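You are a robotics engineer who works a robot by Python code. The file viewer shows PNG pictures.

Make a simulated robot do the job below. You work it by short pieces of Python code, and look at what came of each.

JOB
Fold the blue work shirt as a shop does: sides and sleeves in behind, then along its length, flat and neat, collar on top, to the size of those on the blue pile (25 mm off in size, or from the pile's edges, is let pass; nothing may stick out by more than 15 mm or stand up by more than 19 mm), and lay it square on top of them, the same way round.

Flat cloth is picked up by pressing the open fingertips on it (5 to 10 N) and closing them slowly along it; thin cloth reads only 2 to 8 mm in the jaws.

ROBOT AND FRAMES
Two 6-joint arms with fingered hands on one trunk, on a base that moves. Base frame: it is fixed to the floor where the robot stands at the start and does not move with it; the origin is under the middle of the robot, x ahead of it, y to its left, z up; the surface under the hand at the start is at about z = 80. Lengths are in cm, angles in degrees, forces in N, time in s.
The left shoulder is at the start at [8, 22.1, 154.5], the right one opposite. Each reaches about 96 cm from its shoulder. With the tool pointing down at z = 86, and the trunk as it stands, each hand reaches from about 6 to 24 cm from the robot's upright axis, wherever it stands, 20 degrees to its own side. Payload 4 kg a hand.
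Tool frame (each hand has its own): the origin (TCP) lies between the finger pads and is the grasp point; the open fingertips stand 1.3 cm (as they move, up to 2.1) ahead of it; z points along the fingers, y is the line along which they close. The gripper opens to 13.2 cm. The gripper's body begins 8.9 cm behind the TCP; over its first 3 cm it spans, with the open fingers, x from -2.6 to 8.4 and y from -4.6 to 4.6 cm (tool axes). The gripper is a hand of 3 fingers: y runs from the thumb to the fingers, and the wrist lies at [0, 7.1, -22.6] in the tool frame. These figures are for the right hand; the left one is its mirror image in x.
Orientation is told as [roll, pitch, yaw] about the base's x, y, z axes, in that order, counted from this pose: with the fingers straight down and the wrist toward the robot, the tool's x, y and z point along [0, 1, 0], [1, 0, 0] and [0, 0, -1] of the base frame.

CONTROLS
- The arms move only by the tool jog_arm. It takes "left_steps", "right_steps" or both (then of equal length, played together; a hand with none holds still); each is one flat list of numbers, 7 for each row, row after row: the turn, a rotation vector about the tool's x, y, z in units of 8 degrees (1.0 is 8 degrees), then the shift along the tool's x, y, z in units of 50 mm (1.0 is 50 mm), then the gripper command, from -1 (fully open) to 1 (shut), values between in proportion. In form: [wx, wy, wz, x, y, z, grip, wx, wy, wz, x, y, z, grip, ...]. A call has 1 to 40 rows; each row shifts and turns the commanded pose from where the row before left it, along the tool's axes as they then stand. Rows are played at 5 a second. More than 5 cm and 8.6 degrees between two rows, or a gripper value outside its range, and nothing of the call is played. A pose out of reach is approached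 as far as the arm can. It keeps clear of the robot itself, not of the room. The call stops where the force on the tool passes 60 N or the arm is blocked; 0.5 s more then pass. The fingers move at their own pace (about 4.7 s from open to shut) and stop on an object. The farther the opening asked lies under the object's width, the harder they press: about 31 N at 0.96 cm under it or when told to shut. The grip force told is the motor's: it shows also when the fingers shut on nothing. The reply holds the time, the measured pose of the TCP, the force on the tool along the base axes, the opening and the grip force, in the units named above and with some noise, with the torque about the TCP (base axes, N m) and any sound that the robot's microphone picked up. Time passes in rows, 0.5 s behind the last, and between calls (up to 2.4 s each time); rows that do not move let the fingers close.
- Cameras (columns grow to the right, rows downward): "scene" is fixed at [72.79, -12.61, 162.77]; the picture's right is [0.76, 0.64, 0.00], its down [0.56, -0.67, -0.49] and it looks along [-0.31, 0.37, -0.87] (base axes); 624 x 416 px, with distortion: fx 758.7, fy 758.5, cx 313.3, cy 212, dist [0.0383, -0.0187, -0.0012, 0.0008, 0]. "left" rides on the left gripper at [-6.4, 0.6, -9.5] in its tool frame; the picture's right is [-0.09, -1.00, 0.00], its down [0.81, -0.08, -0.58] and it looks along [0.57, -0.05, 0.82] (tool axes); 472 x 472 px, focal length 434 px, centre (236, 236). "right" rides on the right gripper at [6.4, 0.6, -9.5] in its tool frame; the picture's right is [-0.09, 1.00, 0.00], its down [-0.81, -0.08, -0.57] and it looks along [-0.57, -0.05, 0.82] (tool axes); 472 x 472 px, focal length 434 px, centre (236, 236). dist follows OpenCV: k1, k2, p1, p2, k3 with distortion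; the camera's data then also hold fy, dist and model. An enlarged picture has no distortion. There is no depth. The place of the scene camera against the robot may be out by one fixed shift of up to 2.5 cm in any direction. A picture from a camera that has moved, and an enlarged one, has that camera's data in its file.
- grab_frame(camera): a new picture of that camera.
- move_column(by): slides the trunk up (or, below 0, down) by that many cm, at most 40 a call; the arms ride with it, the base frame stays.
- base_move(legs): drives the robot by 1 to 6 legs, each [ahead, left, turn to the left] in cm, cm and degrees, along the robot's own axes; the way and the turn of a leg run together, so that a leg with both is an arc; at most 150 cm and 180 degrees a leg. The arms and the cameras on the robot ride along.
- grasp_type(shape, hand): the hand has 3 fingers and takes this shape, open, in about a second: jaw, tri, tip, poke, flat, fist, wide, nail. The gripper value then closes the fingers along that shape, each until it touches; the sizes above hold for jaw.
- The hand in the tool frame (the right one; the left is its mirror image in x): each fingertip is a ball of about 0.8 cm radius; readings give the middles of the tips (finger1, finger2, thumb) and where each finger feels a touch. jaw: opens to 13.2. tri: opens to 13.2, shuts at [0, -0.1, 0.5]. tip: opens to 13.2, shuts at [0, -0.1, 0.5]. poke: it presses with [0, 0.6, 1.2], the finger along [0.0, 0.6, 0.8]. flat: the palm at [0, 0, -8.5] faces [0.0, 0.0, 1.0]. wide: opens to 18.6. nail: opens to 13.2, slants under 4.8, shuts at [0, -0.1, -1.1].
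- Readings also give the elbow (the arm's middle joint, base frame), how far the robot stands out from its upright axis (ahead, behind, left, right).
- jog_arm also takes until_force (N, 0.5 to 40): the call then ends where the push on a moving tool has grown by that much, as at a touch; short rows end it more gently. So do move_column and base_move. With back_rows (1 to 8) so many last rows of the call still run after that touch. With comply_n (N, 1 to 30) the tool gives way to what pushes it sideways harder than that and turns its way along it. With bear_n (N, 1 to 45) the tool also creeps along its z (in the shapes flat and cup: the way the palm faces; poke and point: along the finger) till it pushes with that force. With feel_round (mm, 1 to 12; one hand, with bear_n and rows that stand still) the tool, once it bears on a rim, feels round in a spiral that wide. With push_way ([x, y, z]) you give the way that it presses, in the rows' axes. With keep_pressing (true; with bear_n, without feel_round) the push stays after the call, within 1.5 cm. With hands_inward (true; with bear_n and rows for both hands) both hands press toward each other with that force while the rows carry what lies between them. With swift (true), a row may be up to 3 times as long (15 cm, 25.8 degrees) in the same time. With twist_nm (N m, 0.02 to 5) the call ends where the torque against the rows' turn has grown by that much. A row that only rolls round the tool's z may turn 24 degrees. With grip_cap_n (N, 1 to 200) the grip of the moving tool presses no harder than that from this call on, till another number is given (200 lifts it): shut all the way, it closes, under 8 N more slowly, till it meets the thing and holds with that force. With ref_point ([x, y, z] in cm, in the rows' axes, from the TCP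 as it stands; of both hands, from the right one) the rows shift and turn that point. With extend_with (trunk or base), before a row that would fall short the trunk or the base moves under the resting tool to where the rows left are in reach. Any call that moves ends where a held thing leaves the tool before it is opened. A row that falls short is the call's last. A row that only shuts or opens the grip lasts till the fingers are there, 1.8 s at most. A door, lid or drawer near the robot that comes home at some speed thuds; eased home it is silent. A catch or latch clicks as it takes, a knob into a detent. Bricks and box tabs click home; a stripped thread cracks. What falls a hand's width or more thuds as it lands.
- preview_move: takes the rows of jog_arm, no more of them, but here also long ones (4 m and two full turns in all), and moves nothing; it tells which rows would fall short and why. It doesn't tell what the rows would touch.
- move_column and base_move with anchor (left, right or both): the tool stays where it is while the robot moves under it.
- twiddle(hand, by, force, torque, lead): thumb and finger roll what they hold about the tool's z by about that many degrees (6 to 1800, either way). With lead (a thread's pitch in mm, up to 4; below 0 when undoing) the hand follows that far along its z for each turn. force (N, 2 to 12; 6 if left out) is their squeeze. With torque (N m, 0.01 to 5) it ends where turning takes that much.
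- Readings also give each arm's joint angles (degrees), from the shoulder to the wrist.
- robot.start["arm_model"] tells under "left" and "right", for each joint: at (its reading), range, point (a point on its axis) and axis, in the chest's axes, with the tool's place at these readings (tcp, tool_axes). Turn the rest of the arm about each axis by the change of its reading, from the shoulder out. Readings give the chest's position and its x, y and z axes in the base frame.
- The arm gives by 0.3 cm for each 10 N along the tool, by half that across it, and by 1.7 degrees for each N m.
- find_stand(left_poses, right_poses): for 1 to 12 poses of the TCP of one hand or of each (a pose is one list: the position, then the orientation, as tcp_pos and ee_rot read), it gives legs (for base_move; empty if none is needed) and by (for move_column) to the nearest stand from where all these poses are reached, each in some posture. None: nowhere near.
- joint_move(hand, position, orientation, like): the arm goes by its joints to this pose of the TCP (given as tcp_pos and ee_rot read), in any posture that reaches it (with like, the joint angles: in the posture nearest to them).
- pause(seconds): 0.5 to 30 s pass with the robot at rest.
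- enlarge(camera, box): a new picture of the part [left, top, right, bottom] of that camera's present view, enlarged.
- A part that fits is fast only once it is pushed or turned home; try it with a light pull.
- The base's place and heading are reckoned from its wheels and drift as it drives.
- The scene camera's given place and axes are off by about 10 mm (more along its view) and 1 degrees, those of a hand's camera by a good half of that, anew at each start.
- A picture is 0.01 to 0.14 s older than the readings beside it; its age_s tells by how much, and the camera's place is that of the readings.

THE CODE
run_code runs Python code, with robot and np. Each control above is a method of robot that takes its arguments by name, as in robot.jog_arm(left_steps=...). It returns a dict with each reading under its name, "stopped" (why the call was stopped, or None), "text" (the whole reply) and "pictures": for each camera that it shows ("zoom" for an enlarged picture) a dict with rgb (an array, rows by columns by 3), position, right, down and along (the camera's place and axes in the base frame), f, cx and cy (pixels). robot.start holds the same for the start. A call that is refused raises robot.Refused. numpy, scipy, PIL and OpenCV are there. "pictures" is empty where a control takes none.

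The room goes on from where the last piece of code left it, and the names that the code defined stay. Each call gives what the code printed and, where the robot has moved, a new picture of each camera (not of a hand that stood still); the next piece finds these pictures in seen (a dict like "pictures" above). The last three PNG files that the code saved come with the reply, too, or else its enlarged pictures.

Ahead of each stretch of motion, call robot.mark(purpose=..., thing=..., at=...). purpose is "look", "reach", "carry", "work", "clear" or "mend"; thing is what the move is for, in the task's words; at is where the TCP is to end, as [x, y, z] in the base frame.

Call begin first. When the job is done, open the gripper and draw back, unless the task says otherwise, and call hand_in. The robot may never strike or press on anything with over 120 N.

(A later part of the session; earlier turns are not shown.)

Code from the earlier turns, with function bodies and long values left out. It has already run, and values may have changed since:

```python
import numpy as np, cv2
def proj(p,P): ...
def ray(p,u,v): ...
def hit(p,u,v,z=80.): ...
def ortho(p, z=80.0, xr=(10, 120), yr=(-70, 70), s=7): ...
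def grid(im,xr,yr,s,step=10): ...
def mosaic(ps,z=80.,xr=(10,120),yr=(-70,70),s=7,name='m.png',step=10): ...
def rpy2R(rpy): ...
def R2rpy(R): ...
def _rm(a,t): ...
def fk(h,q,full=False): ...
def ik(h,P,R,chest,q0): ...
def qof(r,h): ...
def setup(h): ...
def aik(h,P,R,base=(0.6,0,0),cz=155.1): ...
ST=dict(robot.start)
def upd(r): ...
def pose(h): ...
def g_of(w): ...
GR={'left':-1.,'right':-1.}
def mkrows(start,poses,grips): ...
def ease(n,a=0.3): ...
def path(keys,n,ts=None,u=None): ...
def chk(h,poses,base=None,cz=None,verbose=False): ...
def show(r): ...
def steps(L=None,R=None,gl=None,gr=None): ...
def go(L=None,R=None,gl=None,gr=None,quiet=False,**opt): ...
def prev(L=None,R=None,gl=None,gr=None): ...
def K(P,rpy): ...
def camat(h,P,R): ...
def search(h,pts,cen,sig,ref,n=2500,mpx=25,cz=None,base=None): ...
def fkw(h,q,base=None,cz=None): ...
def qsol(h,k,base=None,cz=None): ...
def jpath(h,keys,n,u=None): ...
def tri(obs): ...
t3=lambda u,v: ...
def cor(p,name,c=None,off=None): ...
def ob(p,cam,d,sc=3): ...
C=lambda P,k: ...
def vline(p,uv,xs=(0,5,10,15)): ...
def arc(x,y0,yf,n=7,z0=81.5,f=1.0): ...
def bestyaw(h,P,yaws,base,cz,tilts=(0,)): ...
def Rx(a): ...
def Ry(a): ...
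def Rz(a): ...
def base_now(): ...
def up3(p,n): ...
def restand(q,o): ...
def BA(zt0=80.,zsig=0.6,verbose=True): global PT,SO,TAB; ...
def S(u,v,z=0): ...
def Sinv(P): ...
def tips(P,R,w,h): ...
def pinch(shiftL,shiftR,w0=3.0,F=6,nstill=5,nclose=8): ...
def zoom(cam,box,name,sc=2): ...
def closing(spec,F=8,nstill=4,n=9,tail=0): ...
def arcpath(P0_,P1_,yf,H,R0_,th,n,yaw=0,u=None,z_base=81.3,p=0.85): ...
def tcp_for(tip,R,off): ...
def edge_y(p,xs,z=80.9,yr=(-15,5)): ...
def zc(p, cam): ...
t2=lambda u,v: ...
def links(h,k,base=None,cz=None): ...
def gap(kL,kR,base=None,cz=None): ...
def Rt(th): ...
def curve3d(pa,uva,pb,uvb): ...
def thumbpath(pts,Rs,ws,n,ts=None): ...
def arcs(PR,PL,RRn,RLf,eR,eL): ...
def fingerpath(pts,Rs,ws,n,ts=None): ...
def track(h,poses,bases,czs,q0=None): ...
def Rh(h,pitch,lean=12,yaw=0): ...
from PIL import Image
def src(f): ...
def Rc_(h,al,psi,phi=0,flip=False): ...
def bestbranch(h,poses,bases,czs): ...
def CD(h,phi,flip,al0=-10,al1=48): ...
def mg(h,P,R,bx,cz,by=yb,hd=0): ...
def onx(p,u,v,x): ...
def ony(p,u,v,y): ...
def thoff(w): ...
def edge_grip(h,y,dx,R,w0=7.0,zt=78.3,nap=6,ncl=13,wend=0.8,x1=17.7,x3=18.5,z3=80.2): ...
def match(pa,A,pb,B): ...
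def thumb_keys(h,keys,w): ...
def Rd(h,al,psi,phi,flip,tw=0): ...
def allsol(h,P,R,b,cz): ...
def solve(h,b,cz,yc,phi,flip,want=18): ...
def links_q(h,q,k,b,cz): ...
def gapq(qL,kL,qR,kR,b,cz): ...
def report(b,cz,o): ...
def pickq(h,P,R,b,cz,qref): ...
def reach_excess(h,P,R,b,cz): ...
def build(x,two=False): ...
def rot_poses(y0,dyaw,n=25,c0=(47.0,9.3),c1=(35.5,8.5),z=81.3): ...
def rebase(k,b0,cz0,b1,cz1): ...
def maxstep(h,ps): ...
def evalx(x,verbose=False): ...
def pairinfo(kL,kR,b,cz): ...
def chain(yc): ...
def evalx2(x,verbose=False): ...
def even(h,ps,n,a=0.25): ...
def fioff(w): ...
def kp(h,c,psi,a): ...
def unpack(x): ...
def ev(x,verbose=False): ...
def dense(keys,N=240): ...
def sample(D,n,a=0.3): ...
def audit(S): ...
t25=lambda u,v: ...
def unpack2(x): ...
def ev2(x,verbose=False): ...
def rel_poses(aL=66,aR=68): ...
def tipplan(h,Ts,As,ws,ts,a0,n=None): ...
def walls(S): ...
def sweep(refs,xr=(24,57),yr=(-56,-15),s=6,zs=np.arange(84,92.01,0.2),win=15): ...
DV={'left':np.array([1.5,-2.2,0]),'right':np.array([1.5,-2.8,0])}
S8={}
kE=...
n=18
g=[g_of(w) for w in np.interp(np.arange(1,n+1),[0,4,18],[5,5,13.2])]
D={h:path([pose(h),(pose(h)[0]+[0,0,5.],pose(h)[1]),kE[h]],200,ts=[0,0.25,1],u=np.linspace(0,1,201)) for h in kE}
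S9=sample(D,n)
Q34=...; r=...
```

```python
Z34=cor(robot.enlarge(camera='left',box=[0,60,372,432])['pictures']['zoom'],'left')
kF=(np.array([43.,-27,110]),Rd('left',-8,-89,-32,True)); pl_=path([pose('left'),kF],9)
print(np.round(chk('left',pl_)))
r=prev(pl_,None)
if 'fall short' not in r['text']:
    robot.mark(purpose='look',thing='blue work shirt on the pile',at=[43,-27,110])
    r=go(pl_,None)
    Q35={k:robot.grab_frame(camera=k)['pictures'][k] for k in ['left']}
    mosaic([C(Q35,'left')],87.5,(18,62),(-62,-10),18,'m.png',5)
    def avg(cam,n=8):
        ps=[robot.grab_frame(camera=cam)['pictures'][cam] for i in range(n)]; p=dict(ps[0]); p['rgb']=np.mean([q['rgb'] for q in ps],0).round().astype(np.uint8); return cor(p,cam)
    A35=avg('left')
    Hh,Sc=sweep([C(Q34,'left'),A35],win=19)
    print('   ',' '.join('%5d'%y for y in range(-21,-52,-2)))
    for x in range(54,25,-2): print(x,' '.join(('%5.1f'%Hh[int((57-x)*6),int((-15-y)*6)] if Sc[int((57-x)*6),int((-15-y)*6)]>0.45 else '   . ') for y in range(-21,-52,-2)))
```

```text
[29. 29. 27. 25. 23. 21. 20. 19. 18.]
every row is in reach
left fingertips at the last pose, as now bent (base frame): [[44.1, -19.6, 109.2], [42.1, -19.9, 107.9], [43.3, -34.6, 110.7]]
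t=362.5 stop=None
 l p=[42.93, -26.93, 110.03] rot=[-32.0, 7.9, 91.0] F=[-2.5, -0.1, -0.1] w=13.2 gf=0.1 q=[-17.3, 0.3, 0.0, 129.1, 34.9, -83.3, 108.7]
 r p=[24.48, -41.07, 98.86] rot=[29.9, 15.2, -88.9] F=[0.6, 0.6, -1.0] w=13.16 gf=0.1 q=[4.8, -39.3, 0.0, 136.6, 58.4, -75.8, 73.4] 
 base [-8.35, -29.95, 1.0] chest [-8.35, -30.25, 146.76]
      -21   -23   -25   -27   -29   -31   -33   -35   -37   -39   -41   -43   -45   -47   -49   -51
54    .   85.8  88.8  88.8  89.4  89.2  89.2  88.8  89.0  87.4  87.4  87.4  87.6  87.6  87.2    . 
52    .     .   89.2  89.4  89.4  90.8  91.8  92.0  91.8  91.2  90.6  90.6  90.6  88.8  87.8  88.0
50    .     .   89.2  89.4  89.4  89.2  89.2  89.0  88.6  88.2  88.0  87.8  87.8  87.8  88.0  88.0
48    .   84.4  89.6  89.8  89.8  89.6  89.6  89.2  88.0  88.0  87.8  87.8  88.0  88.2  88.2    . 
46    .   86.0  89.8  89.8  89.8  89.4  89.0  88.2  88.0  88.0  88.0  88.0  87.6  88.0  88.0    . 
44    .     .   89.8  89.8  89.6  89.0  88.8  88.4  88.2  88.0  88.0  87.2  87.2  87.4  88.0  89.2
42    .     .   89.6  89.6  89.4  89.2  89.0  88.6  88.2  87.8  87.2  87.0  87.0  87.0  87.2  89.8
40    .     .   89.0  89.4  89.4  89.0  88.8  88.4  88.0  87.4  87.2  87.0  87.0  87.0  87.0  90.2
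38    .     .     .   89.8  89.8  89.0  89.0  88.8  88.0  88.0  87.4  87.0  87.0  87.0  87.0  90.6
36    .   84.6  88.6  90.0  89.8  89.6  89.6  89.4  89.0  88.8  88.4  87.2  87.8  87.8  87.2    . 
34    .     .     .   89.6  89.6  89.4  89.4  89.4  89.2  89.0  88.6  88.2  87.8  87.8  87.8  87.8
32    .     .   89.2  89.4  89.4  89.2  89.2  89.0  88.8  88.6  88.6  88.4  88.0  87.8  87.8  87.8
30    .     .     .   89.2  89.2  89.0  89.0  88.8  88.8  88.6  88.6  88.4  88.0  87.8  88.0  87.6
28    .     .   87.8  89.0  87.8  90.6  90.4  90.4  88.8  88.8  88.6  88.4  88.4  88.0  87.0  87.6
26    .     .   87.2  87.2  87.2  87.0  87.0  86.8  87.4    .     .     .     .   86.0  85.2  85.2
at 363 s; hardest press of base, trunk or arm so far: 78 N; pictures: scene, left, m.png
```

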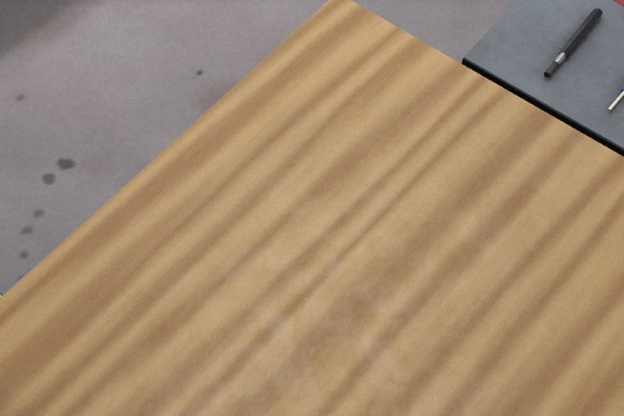

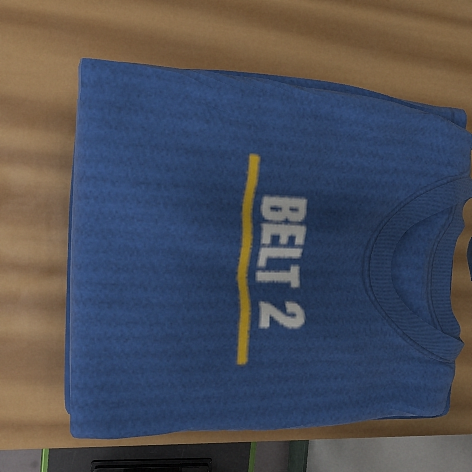

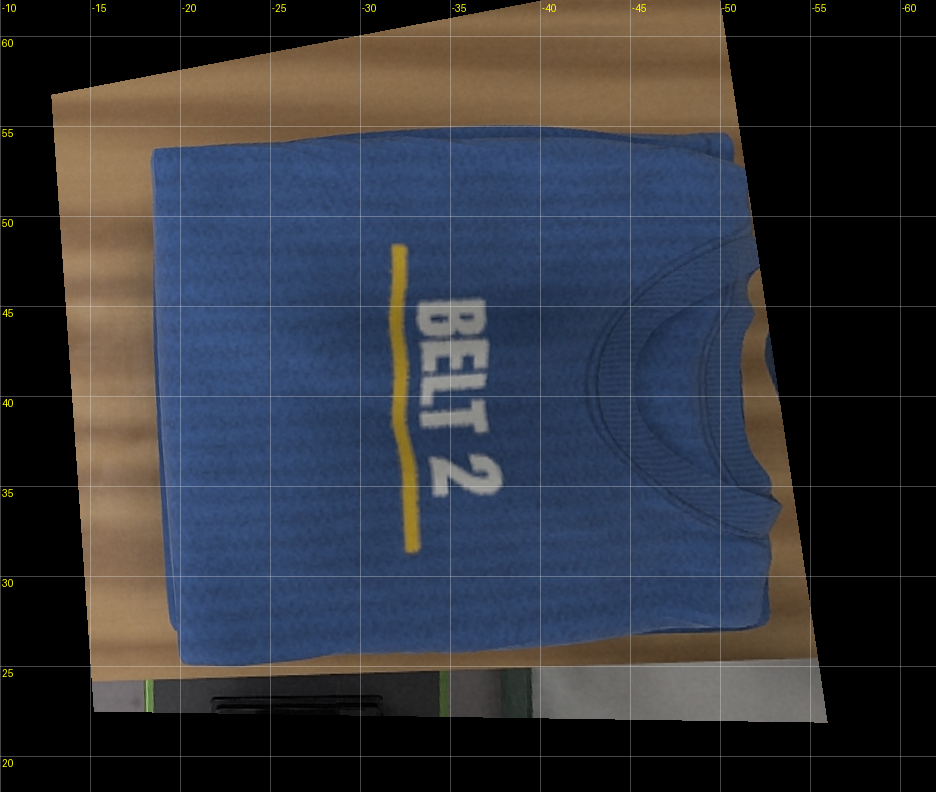

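```python
RPt=Rd('left',0,-89,-2,True); xs=[48.5,43,37.5,32.5]; yP=-26.5
k1=(np.array([xs[0],yP,92.0]),RPt); pl_=path([pose('left'),(np.array([47.5,yP,99]),Rd('left',-2,-89,-10,True)),k1],13)
bA=base_now(); czA=ST['chest position'][2]
print(np.round(chk('left',pl_)),[round(float(gap((np.array([x,yP,z_]),RPt),pose('right'))),1) for x in xs for z_ in (88,92)],np.round(chk('left',[(np.array([x,yP,88.]),RPt) for x in xs])))
gl=[g_of(w) for w in np.interp(np.arange(1,14),[0,13],[13.2,6.0])]
r=prev(pl_,None,gl)
if 'fall short' not in r['text']:
    robot.mark(purpose='reach',thing='fold of the blue work shirt on the pile',at=[xs[0],yP,92])
    r=go(pl_,None,gl)
    robot.mark(purpose='work',thing='fold of the blue work shirt on the pile',at=[xs[0],yP,88])
    r=go([(np.array([xs[0],yP,z_]),RPt) for z_ in (91,90,89.3,88.8,88.4,88.0,87.7,87.4,87.1)],None,until_force=8)
    Q36={k:robot.grab_frame(camera=k)['pictures'][k] for k in ['left','right']}
```

```text
[20. 23. 27. 27. 26. 25. 24. 24. 25. 25. 26. 27. 27.] [18.7, 18.9, 15.3, 15.8, 11.3, 11.9, 8.5, 9.1] [32. 31. 31. 32.]
every row is in reach
left fingertips at the last pose, as now bent (base frame): [[49.6, -19.2, 91.5], [47.2, -19.2, 91.4], [48.7, -34.2, 91.6]]
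t=365.8 stop=None
 l p=[48.51, -26.62, 91.88] rot=[-1.8, 0.1, 91.3] F=[-1.4, -0.2, 1.0] w=5.68 gf=0.1 q=[-14.0, 18.0, 0.0, 82.0, 38.1, -87.1, 106.5]
 r p=[24.5, -41.08, 98.86] rot=[29.9, 15.2, -88.9] F=[0.7, 0.6, -1.0] w=13.16 gf=0.1 q=[4.8, -39.3, 0.0, 136.6, 58.4, -75.8, 73.3] 
 base [-8.35, -29.95, 1.0] chest [-8.27, -30.27, 146.76]
t=368.5 stop=stopped in row 9 (left hand): the force on the tool changed by as much as was asked; the commanded pose now lies on the row's line, as far along as the tool got
 l p=[48.61, -26.5, 88.27] rot=[-2.1, -0.2, 90.8] F=[-2.7, -0.6, 6.1] w=5.86 gf=0.0 q=[-14.0, 18.1, 0.0, 75.9, 38.2, -82.5, 102.1]
 r p=[24.49, -41.09, 98.85] rot=[29.9, 15.2, -88.9] F=[0.5, 0.3, -0.9] w=13.16 gf=0.0 q=[4.8, -39.2, 0.0, 136.6, 58.4, -75.8, 73.4] 
 base [-8.35, -29.95, 1.0] chest [-8.34, -30.29, 146.75]
at 368 s; hardest press of base, trunk or arm so far: 78 N; pictures: scene, left
```

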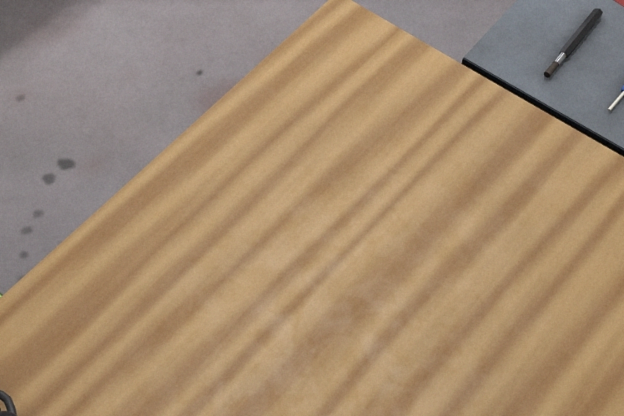

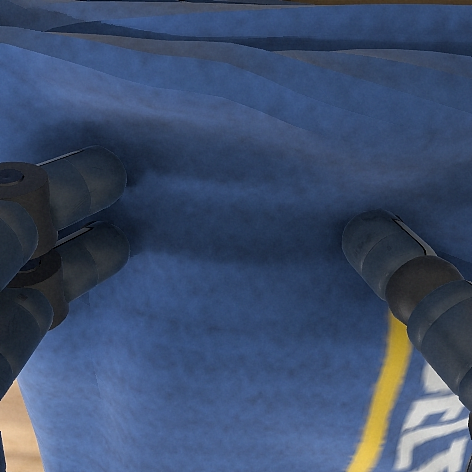

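```python
ps=[]; xp=xs[0]
for x in xs[1:]:
    ps+=[(np.array([xp,yP,89.6]),RPt),(np.array([xp-0.3,yP,91.4]),RPt),(np.array([(xp+x)/2,yP,92.2]),RPt),(np.array([x+0.3,yP,91.6]),RPt),(np.array([x,yP,90.2]),RPt),(np.array([x,yP,88.9]),RPt),(np.array([x,yP,88.15]),RPt),(np.array([x,yP,88.1]),RPt),(np.array([x,yP,88.1]),RPt)]; xp=x
kF=(np.array([43.,-27,110]),Rd('left',-8,-89,-32,True))
up_=path([ps[-1],(np.array([xp+0.3,yP,93.]),RPt),kF],13,ts=[0,0.25,1]); ps+=up_
gl=[GR['left']]*30+[g_of(w) for w in np.linspace(6.5,13.2,10)]
print(len(ps),np.round(chk('left',ps)).min(),maxstep('left',ps),min(gap(k,pose('right')) for k in ps))
r=prev(ps,None,gl)
if 'fall short' not in r['text']:
    robot.mark(purpose='work',thing='fold of the blue work shirt on the pile',at=[32.5,yP,88.1])
    r=go(ps,None,gl)
    A37=avg('left'); mosaic([A37],87.5,(18,62),(-62,-10),18,'m.png',5)
    Image.fromarray(np.hstack([A35['rgb'],A37['rgb']])).point(lambda v:255*(v/255)**0.65).resize((1888,944),Image.BICUBIC).save('a.png')
    R37=avg('right')
```

```text
40 18.0 (np.float64(2.628220518851421), np.float64(3.6839913276138048)) 8.487162693595884
every row is in reach
left fingertips at the last pose, as now bent (base frame): [[44.1, -23.1, 109.5], [42.0, -23.4, 108.3], [43.1, -30.8, 110.1]]
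t=377.1 stop=None
 l p=[42.88, -26.89, 109.89] rot=[-31.9, 7.9, 90.9] F=[-2.8, 0.0, -0.4] w=13.2 gf=0.0 q=[-17.2, 0.1, 0.0, 129.0, 35.1, -83.2, 108.5]
 r p=[24.48, -41.07, 98.86] rot=[29.9, 15.2, -88.9] F=[0.0, 0.0, -1.2] w=13.16 gf=0.1 q=[4.8, -39.3, 0.0, 136.6, 58.4, -75.8, 73.4] 
 base [-8.35, -29.95, 1.0] chest [-8.34, -30.26, 146.76]
at 377 s; hardest press of base, trunk or arm so far: 78 N; pictures: scene, left, m.png, a.png
```

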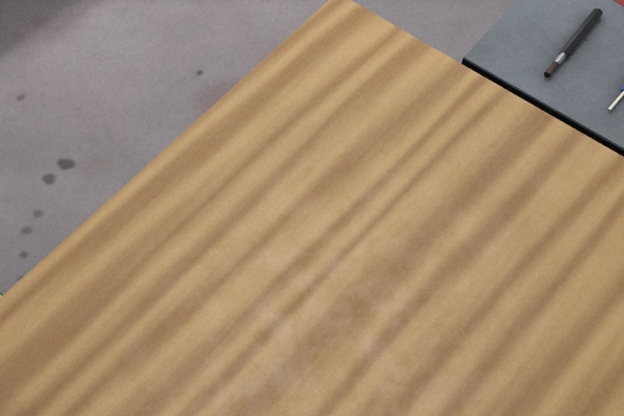

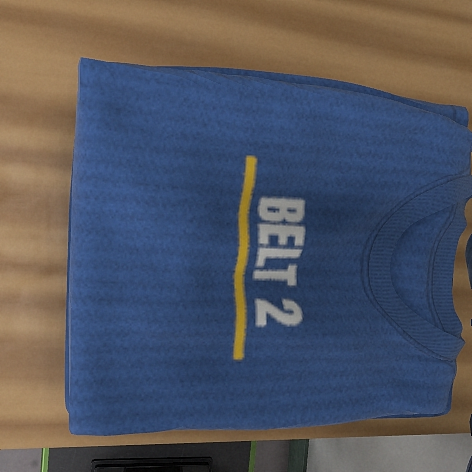

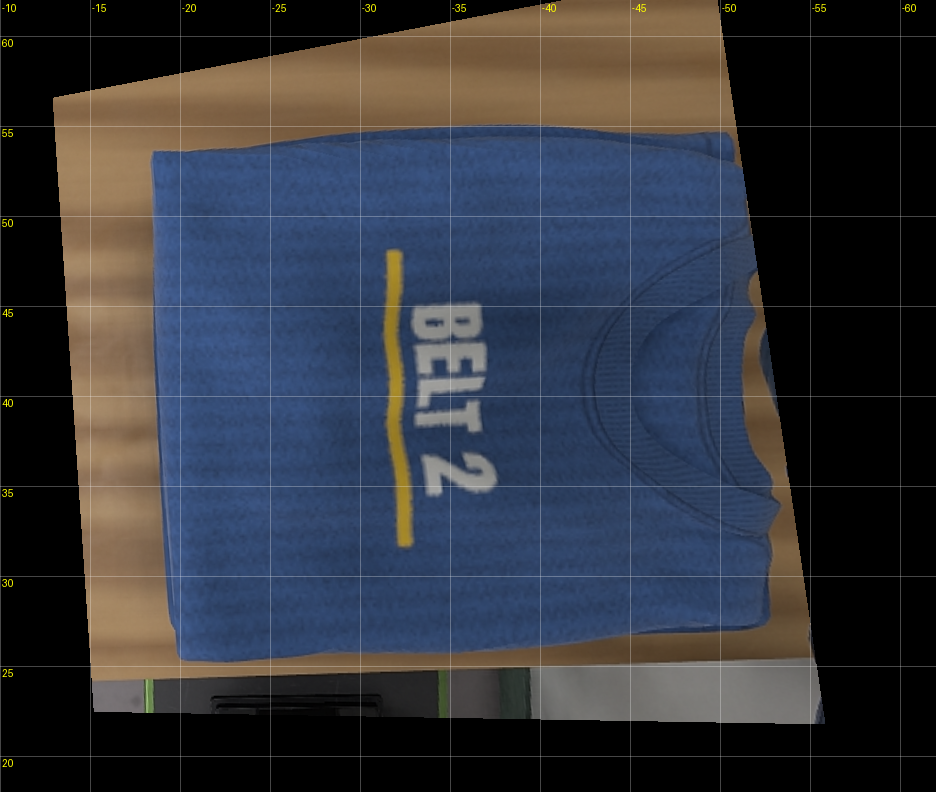

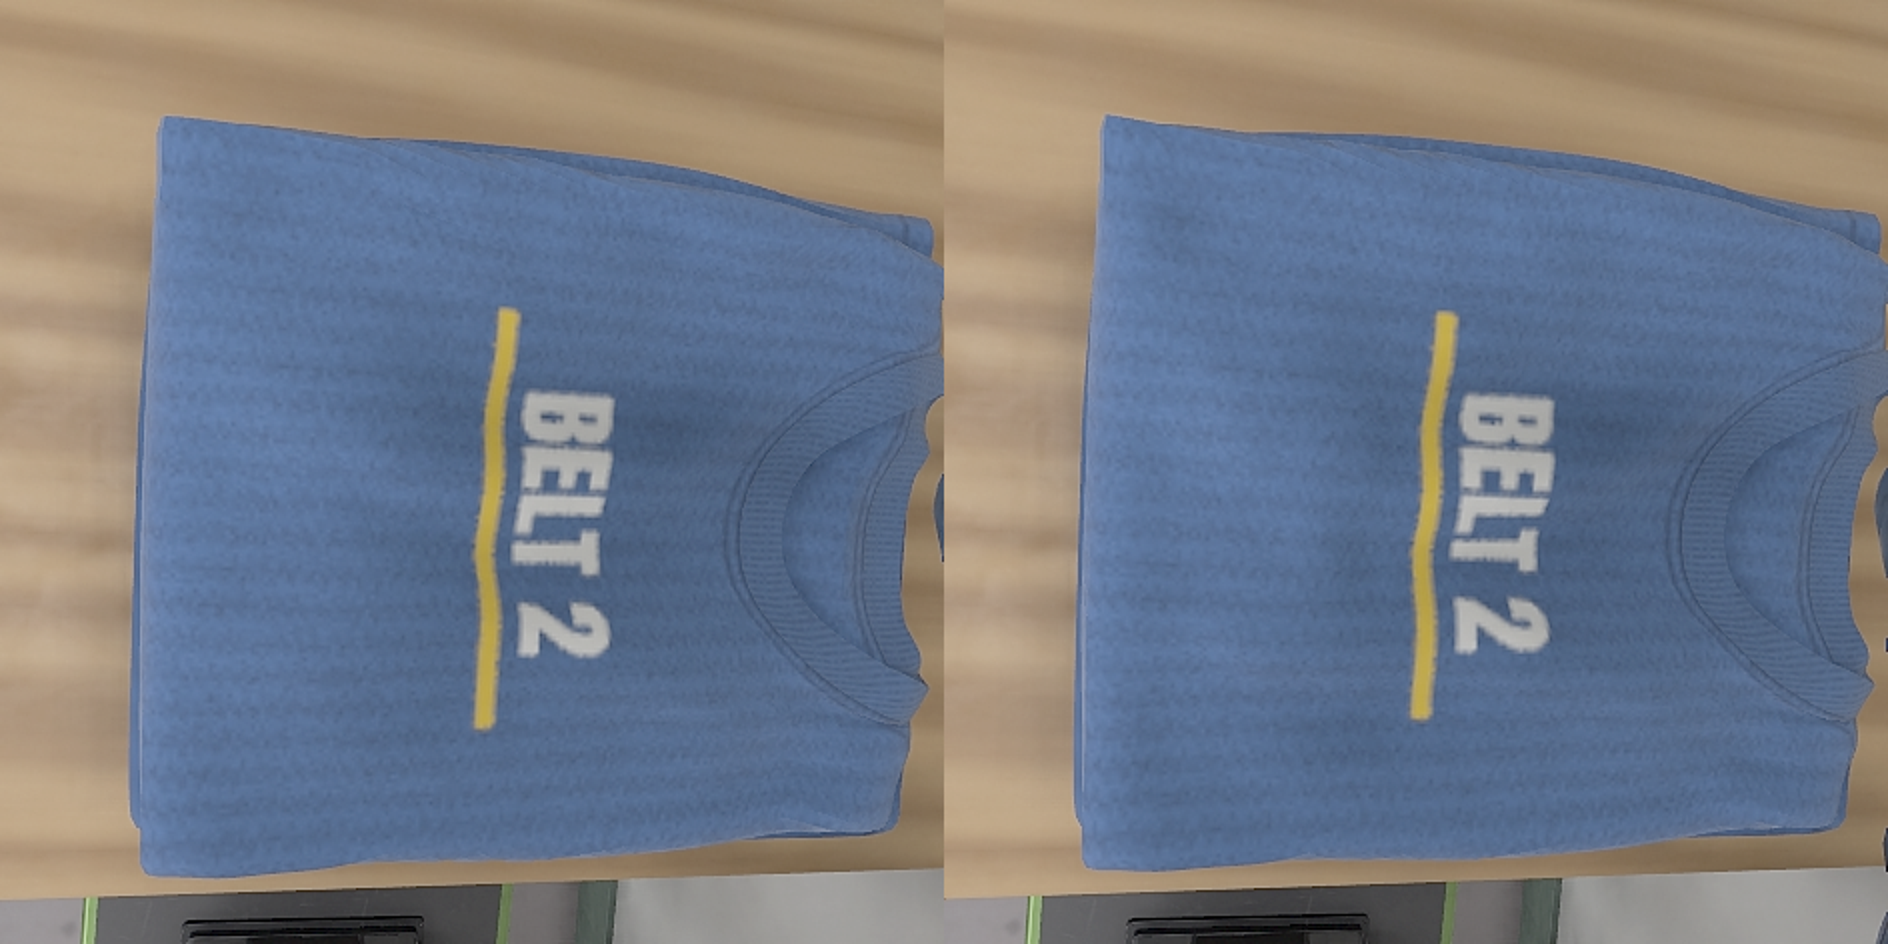

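```python
def hmap(refs,win=19,thr=0.45,xs_=range(54,25,-2)):
    Hh,Sc=sweep(refs,win=win)
    print('   ',' '.join('%5d'%y for y in range(-19,-54,-2)))
    for x in xs_: print(x,' '.join(('%5.1f'%Hh[int((57-x)*6),int((-15-y)*6)] if Sc[int((57-x)*6),int((-15-y)*6)]>thr else '   . ') for y in range(-19,-54,-2)))
    return Hh,Sc
_=hmap([A37,R37],xs_=range(36,25,-2))
print('line near end',tri([(A37,(238.5,359)),(R37,tuple(np.array(np.nonzero((R37['rgb'][...,0].astype(int)-R37['rgb'][...,2]>70)&(np.arange(472)[:,None]<120)))[::-1][:,-8:].mean(1)))]))
Image.fromarray(R37['rgb']).save('b.png')
```

```text
-19   -21   -23   -25   -27   -29   -31   -33   -35   -37   -39   -41   -43   -45   -47   -49   -51   -53
36    .     .     .     .     .     .     .     .     .     .     .     .     .     .     .     .     .     . 
34    .     .     .     .     .     .     .     .     .     .     .     .     .     .     .     .     .     . 
32    .     .     .     .   88.2  88.2  88.2  88.2    .     .     .     .     .     .     .     .     .     . 
30    .     .     .   84.4  88.2  88.6  88.6  88.6  88.6  88.6  88.4  88.4  88.2    .     .     .     .     . 
28    .     .     .     .     .     .     .   88.8    .     .   88.6  88.4  88.4    .     .     .     .     . 
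26    .     .     .   87.0  87.0    .     .     .   85.2    .     .   88.4    .     .     .     .     .     . 
line near end (array([ 31.9701247 , -32.37764368,  88.31991466]), [[0.2, -0.2], [-0.3, 0.4]])
at 377 s; hardest press of base, trunk or arm so far: 78 N; pictures: b.png
```

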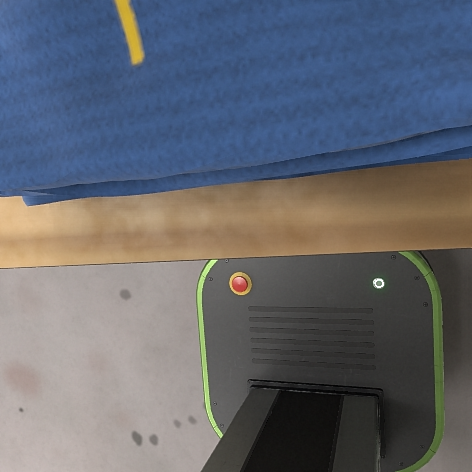

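```python
best=None
for P_,al,ph in [((36,-21,114),-16,-48),((38,-20,114),-16,-46),((40,-18,114),-20,-44),((42,-17,114),-22,-42)]:
    k=(np.array(P_,float),Rd('left',al,-89,ph,True)); ps=path([pose('left'),k],8); m=chk('left',ps); c=camat('left',*k)
    print(P_,np.round(m),np.round(c['position'],1),np.round([proj(c,np.array(p_)) for p_ in ((54,-19,88),(54,-51,88),(26,-20,88),(27,-52,88))]).tolist())
    if best is None and m.min()>6 and 'fall short' not in robot.preview_move(**steps(ps,None))['text']: best=ps
robot.mark(purpose='clear',thing='blue work shirt on the pile',at=np.round(best[-1][0],1).tolist())
r=go(best,None)
A38=avg('left'); Hh,Sc=hmap([A37,A38],win=21,thr=0.4)
Image.fromarray(A38['rgb']).point(lambda v:255*(v/255)**0.65).resize((944,944),Image.BICUBIC).save('a.png')
```

```text
(36, -21, 114) [17. 14. 11.  8.  6.  4.  2.  1.] [ 33.2 -17.4 124.5] [[132.0, 92.0], [419.0, 164.0], [96.0, 426.0], [433.0, 419.0]]
(38, -20, 114) [17. 15. 12. 10.  8.  6.  4.  3.] [ 35.5 -16.4 124.6] [[141.0, 103.0], [429.0, 171.0], [109.0, 441.0], [439.0, 427.0]]
(40, -18, 114) [17. 15. 13. 12. 10.  9.  8.  7.] [ 37.9 -13.6 124.4] [[140.0, 113.0], [417.0, 182.0], [110.0, 455.0], [421.0, 429.0]]
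(42, -17, 114) [17. 16. 15. 13. 12. 12. 11. 11.] [ 40.3 -12.2 124.3] [[138.0, 124.0], [411.0, 189.0], [111.0, 468.0], [410.0, 431.0]]
t=379.1 stop=None
 l p=[39.93, -17.97, 113.97] rot=[-43.9, 20.3, 91.1] F=[-2.8, -0.2, -0.6] w=13.2 gf=0.0 q=[4.1, -13.2, 0.0, 139.9, 57.7, -77.9, 91.9]
 r p=[24.44, -41.05, 98.88] rot=[30.0, 15.1, -88.9] F=[-0.1, 0.1, -1.4] w=13.16 gf=0.0 q=[4.8, -39.2, 0.0, 136.6, 58.4, -75.8, 73.4] 
 base [-8.35, -29.95, 1.0] chest [-8.41, -30.23, 146.76]
      -19   -21   -23   -25   -27   -29   -31   -33   -35   -37   -39   -41   -43   -45   -47   -49   -51   -53
54  87.8  87.8    .   87.4  87.6  87.0  87.2  87.2  87.4  87.4  87.0  87.4  87.2  87.2  87.0  86.8    .     . 
52  88.8  88.8  88.4  88.4  88.6  89.2  88.6  88.6  88.4  88.4  88.2  88.2  88.2  88.2  87.8    .     .     . 
50  87.6  88.6  88.4  88.2  88.2  88.2  88.2  88.4  88.4  88.2  87.8  87.4  87.4  87.4  87.4  87.2    .     . 
48  87.6  88.6  88.4  88.4  88.4  88.6  88.8  88.8  88.4  88.0  87.6  87.4  87.4  87.4  87.8  87.8    .     . 
46    .   88.4  88.6  88.8  88.8  88.8  88.6  88.6  87.6  87.4  87.4  87.6  87.4  87.2  87.8  85.2    .     . 
44    .   88.2  88.6  88.8  88.6  88.4  88.2  88.0  87.8  87.8  87.6  87.4  86.6  86.6  86.8  87.0    .     . 
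42    .   87.8  88.0  88.4  88.6  88.6  88.2  88.2  88.0  88.0  87.4  86.8  86.6  86.6  86.6  86.6  86.4    . 
40    .   87.8  87.8  88.2  88.6  88.6  88.2  88.2  87.8  87.6  87.2  86.6  86.6  86.6  86.6  86.6  86.4    . 
38    .   88.0  87.8  88.2  88.6  88.6  88.2  88.2  87.8  87.6  87.8  86.8  86.6  86.8  86.8  86.6  86.6    . 
36    .   88.2  88.2  88.6  88.8  88.8  88.6  88.8  88.8  88.6  88.6  87.8  86.8  87.6  87.6  86.8  87.0    . 
34    .   88.0  88.2  88.4  88.4  88.4  88.6  88.8  89.0  89.0  88.6  88.4  88.2  87.8  87.8  87.8    .   86.4
32  87.2  87.4  88.0  88.0  88.0  88.0  88.2  88.2  88.4  88.4  88.4  88.4  88.2  87.8  87.6  87.6  87.6    . 
30    .   87.4  88.2  88.2  88.2  88.4  88.4  88.4  88.4  88.4  88.4  88.2  88.2  88.0  87.8  88.0  87.2  86.6
28  91.0  90.6  88.6  88.4  88.4  88.8  88.8  88.8  88.6  88.6  88.6  88.2  88.2    .   87.8  87.4    .   86.8
26  88.0  88.0    .     .     .     .     .   88.8  92.0  92.0  91.8  91.6  91.8  91.8    .     .     .     .
at 379 s; hardest press of base, trunk or arm so far: 78 N; pictures: scene, left, a.png
```

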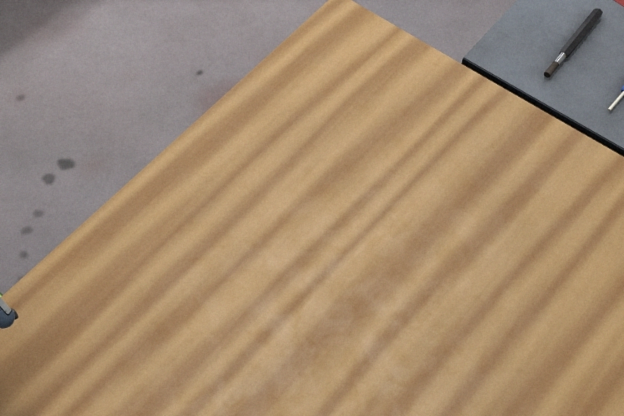

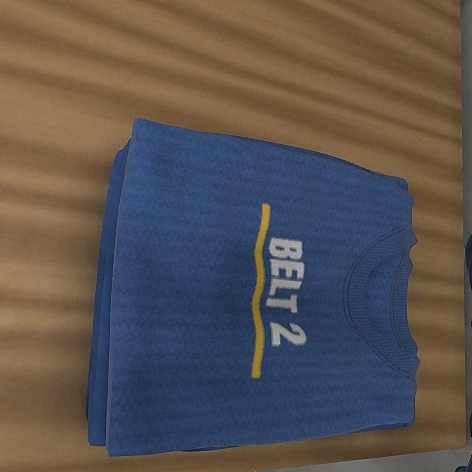

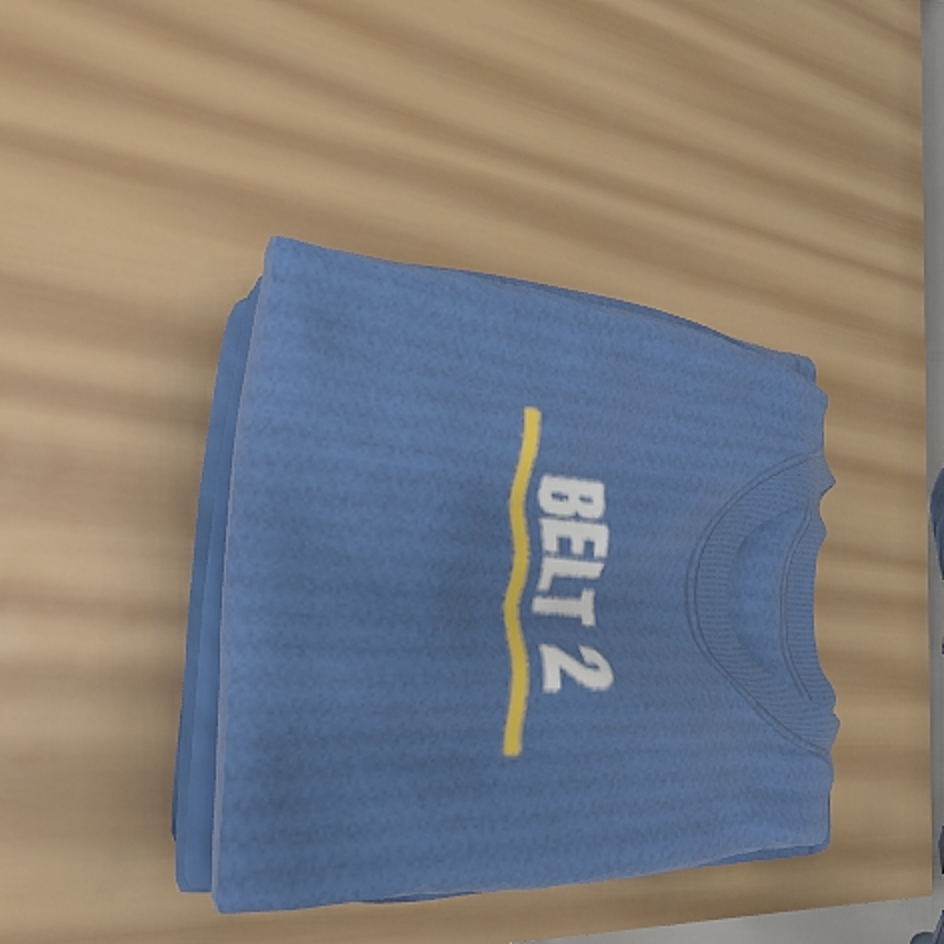

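```python
l4=C(Q34,'left')
mosaic([Z34,l4][::-1],87.3,(46,58),(-56,-34),42,'a.png',1)
mosaic([l4],87.3,(23,35),(-56,-34),42,'b.png',1)
mosaic([A37],87.3,(46,58),(-56,-34),42,'c.png',1)
print('hem far',tri([(l4,t2(751,171)),(A37,(467,107))]))
```

```text
hem far (array([ 54.75336601, -50.70017131,  87.28186223]), [[-0.0, -0.1], [0.0, 0.1]])
at 379 s; hardest press of base, trunk or arm so far: 78 N; pictures: a.png, b.png, c.png
```

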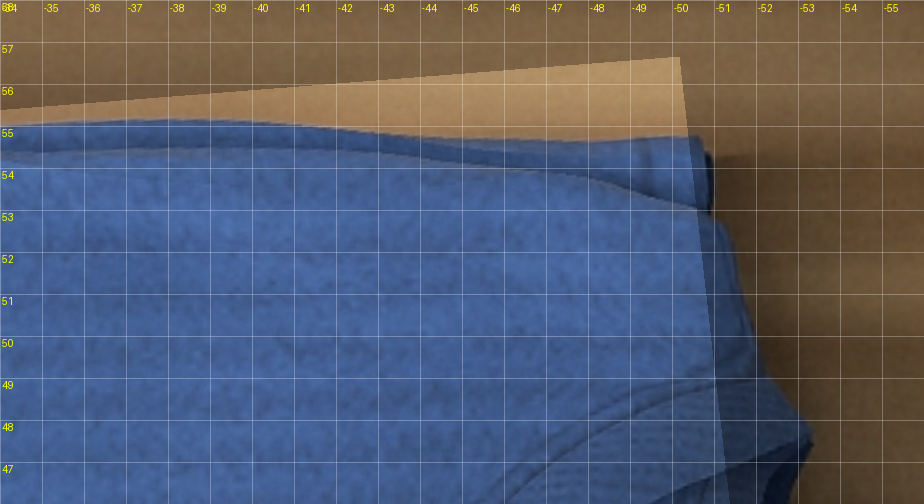

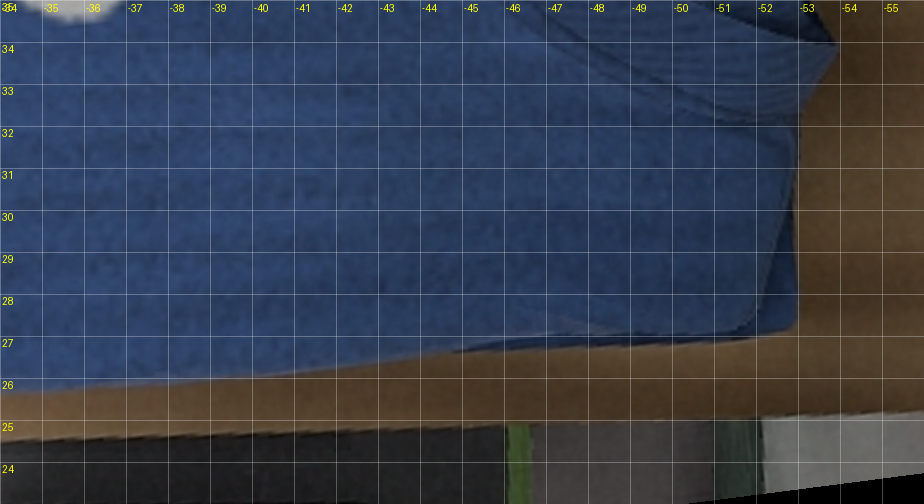

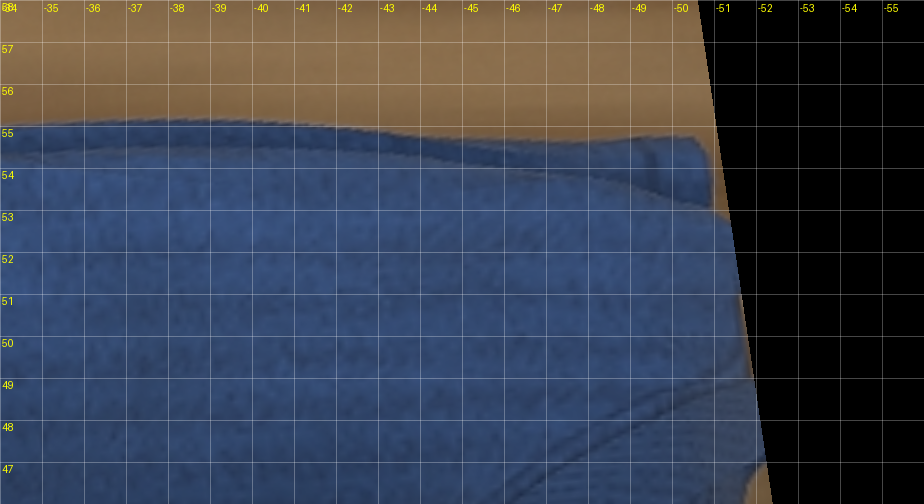

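```python
RT=Rd('right',-8,-89,0,False); TT_=np.array([56.6,-49.6,86.95]); kT=(TT_-RT@thoff(3.0),RT)
D={'right':path([pose('right'),(np.array([44,-48,97.]),Rd('right',2,-89,12,False)),(kT[0]+[0,0,5.],RT),kT],200,ts=[0,0.45,0.82,1],u=np.linspace(0,1,201))}
n=22; S=sample(D,n); ps=S['right']; walls(S); print(np.round(chk('right',ps)),min(gap(pose('left'),k) for k in ps),np.round([k[0] for k in ps][::3],1).tolist())
gr=[g_of(w) for w in np.interp(np.arange(1,n+1),[0,18],[13.2,3.0])]
r=prev(None,ps,None,gr)
if 'fall short' not in r['text']:
    robot.mark(purpose='reach',thing='hem corner of the blue work shirt on the pile',at=np.round(kT[0],1).tolist())
    r=go(None,ps,None,gr); print([np.round(pose('right')[0]+pose('right')[1]@np.array(t_),1) for t_ in ST['right_fingertips']],r['stands out'])
    R39=avg('right',4); Image.fromarray(R39['rgb']).point(lambda v:255*(v/255)**0.65).resize((944,944),Image.BICUBIC).save('a.png')
    mosaic([R39],87.2,(46,60),(-58,-42),42,'m.png',1)
```

```text
right wrist y [-53.3 -53.9 -54.5 -55.1 -55.6 -55.9 -56.2 -56.4 -56.5 -55.8 -55.8] elbow y [-50.8 -50.9 -51.2 -51.8 -52.3 -52.8 -53.2 -53.6 -53.8 -53.7 -53.7]
[10. 11. 12. 14. 16. 19. 22. 19. 17. 16. 14. 13. 13. 13. 13. 14. 16. 18.
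 20. 22. 24. 26.] 22.208158405424513 [[25.1, -41.3, 98.9], [29.4, -42.9, 98.7], [35.3, -45.0, 98.2], [41.3, -47.1, 97.4], [47.3, -49.1, 96.4], [53.2, -50.9, 95.0], [56.6, -52.0, 91.2], [56.6, -52.0, 87.7]]
every row is in reach
right fingertips at the last pose, as now bent (base frame): [[58.1, -59.4, 88.2], [55.7, -59.5, 88.1], [56.6, -44.7, 86.2]]
t=384.8 stop=None
 l p=[39.98, -17.99, 113.95] rot=[-43.9, 20.3, 91.1] F=[-2.7, 0.2, -0.7] w=13.2 gf=0.1 q=[4.1, -13.5, 0.0, 140.2, 57.7, -77.9, 91.9]
 r p=[56.72, -51.99, 87.59] rot=[-0.2, -7.8, -88.9] F=[-1.0, -0.3, 0.6] w=3.08 gf=0.0 q=[4.4, 31.9, 0.0, 54.5, 32.1, -89.6, 84.1] 
 base [-8.35, -29.95, 1.0] chest [-8.14, -30.25, 146.76]
[array([ 58. , -54.3,  87.5]), array([ 55.6, -54.4,  87.5]), array([ 56.7, -49.7,  86.8])] [74.0, 29.0, 30.0, 32.0]
at 385 s; hardest press of base, trunk or arm so far: 78 N; pictures: scene, right, a.png, m.png
```

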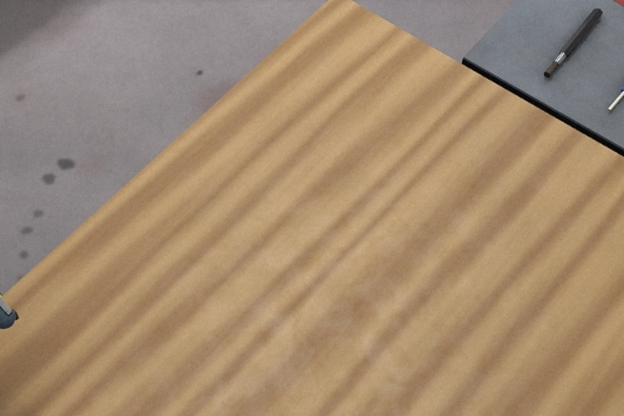

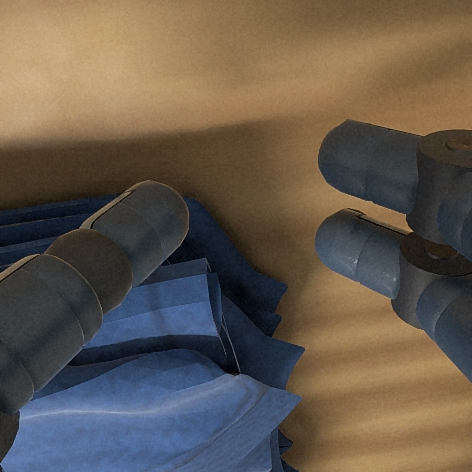

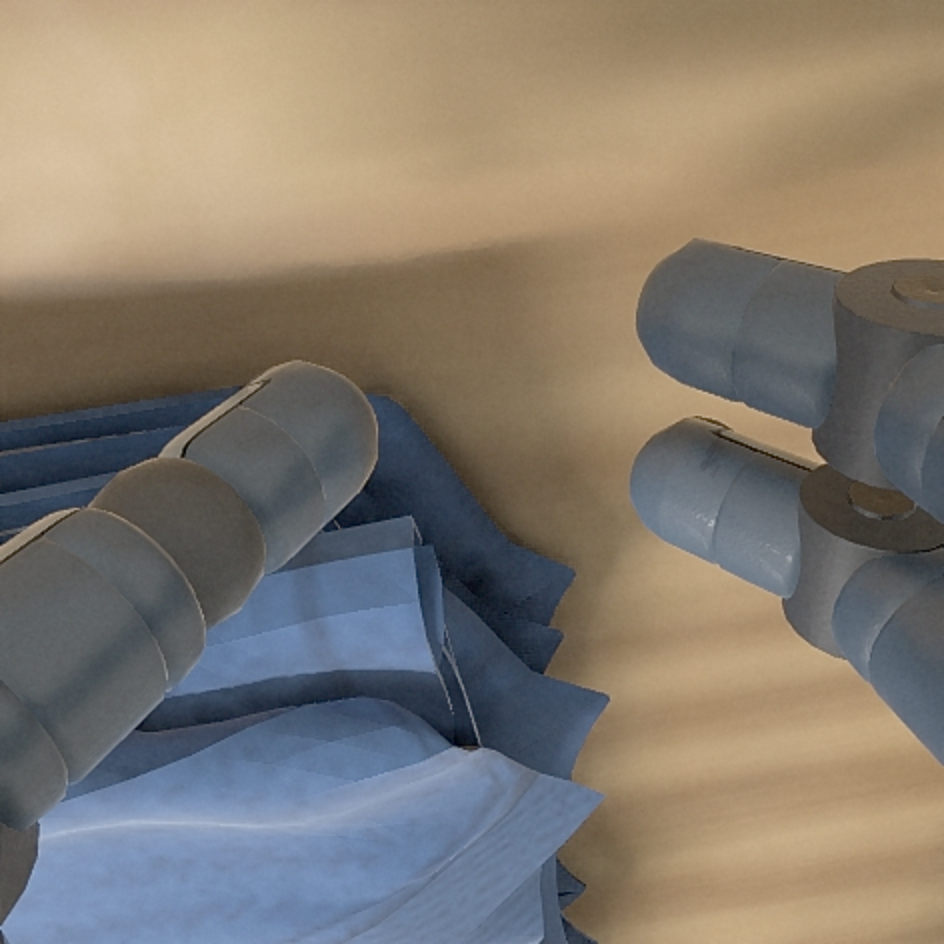

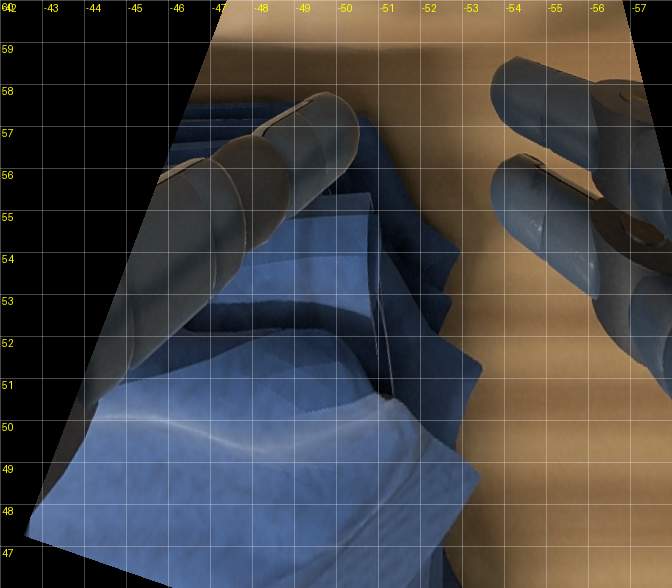

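```python
P0_,R0_=pose('right'); P0_=P0_+[0,0,0.1]
ps=[(P0_+np.array(d),R0_) for d in [(-0.7,0,0),(-1.3,0,0),(-1.8,0,0),(-2.15,0,0),(-2.35,0,0),(-2.35,0,0),(-1.9,0,0),(-1.1,0,0.2),(-0.6,0,1.2)]]
kU=(np.array([50.,-46,104]),Rd('right',0,-89,28,False))
ps+=path([ps[-1],(P0_+[-0.8,0.5,6],R0_),kU],12,ts=[0,0.3,1])
gr=[GR['right']]*11+[g_of(w) for w in np.linspace(3.8,13.2,10)]
walls({'right':ps}); print(np.round(chk('right',ps)),maxstep('right',ps))
r=prev(None,ps,None,gr)
if 'fall short' not in r['text']:
    robot.mark(purpose='work',thing='hem corner of the blue work shirt on the pile',at=np.round(P0_+[-2.35,0,0],1).tolist())
    r=go(None,ps,None,gr)
    R40=avg('right',4); A40=avg('left',4)
    mosaic([R40],87.3,(40,60),(-58,-30),32,'m.png',1)
    Image.fromarray(R40['rgb']).point(lambda v:255*(v/255)**0.65).resize((944,944),Image.BICUBIC).save('a.png')
```

```text
right wrist y [-55.9 -55.9 -55.9 -55.9 -55.9 -55.8 -55.5 -55.6 -55.1 -54.1 -53.3] elbow y [-53.7 -53.7 -53.7 -53.7 -53.7 -53.7 -53.5 -53.4 -53.1 -52.7 -52.5]
[24. 24. 23. 23. 22. 22. 23. 23. 23. 21. 20. 17. 16. 15. 15. 16. 16. 17.
 19. 20. 21.] (np.float64(1.997691338542224), np.float64(4.026281466528741))
every row is in reach
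right fingertips at the last pose, as now bent (base frame): [[51.3, -48.3, 104.2], [49.2, -48.3, 103.0], [50.1, -43.6, 103.7]]
t=389.5 stop=None
 l p=[40.0, -17.98, 113.93] rot=[-43.8, 20.3, 91.1] F=[-2.8, 0.1, -0.6] w=13.2 gf=0.0 q=[4.1, -13.3, 0.0, 140.0, 57.7, -77.9, 91.9]
 r p=[50.0, -46.07, 104.08] rot=[27.9, -0.1, -89.1] F=[-0.6, 0.4, -0.1] w=13.0 gf=0.1 q=[2.1, 6.8, 0.0, 113.8, 41.0, -93.4, 90.1] 
 base [-8.35, -29.95, 1.0] chest [-8.23, -30.24, 146.76]
at 390 s; hardest press of base, trunk or arm so far: 78 N; pictures: scene, right, m.png, a.png
```

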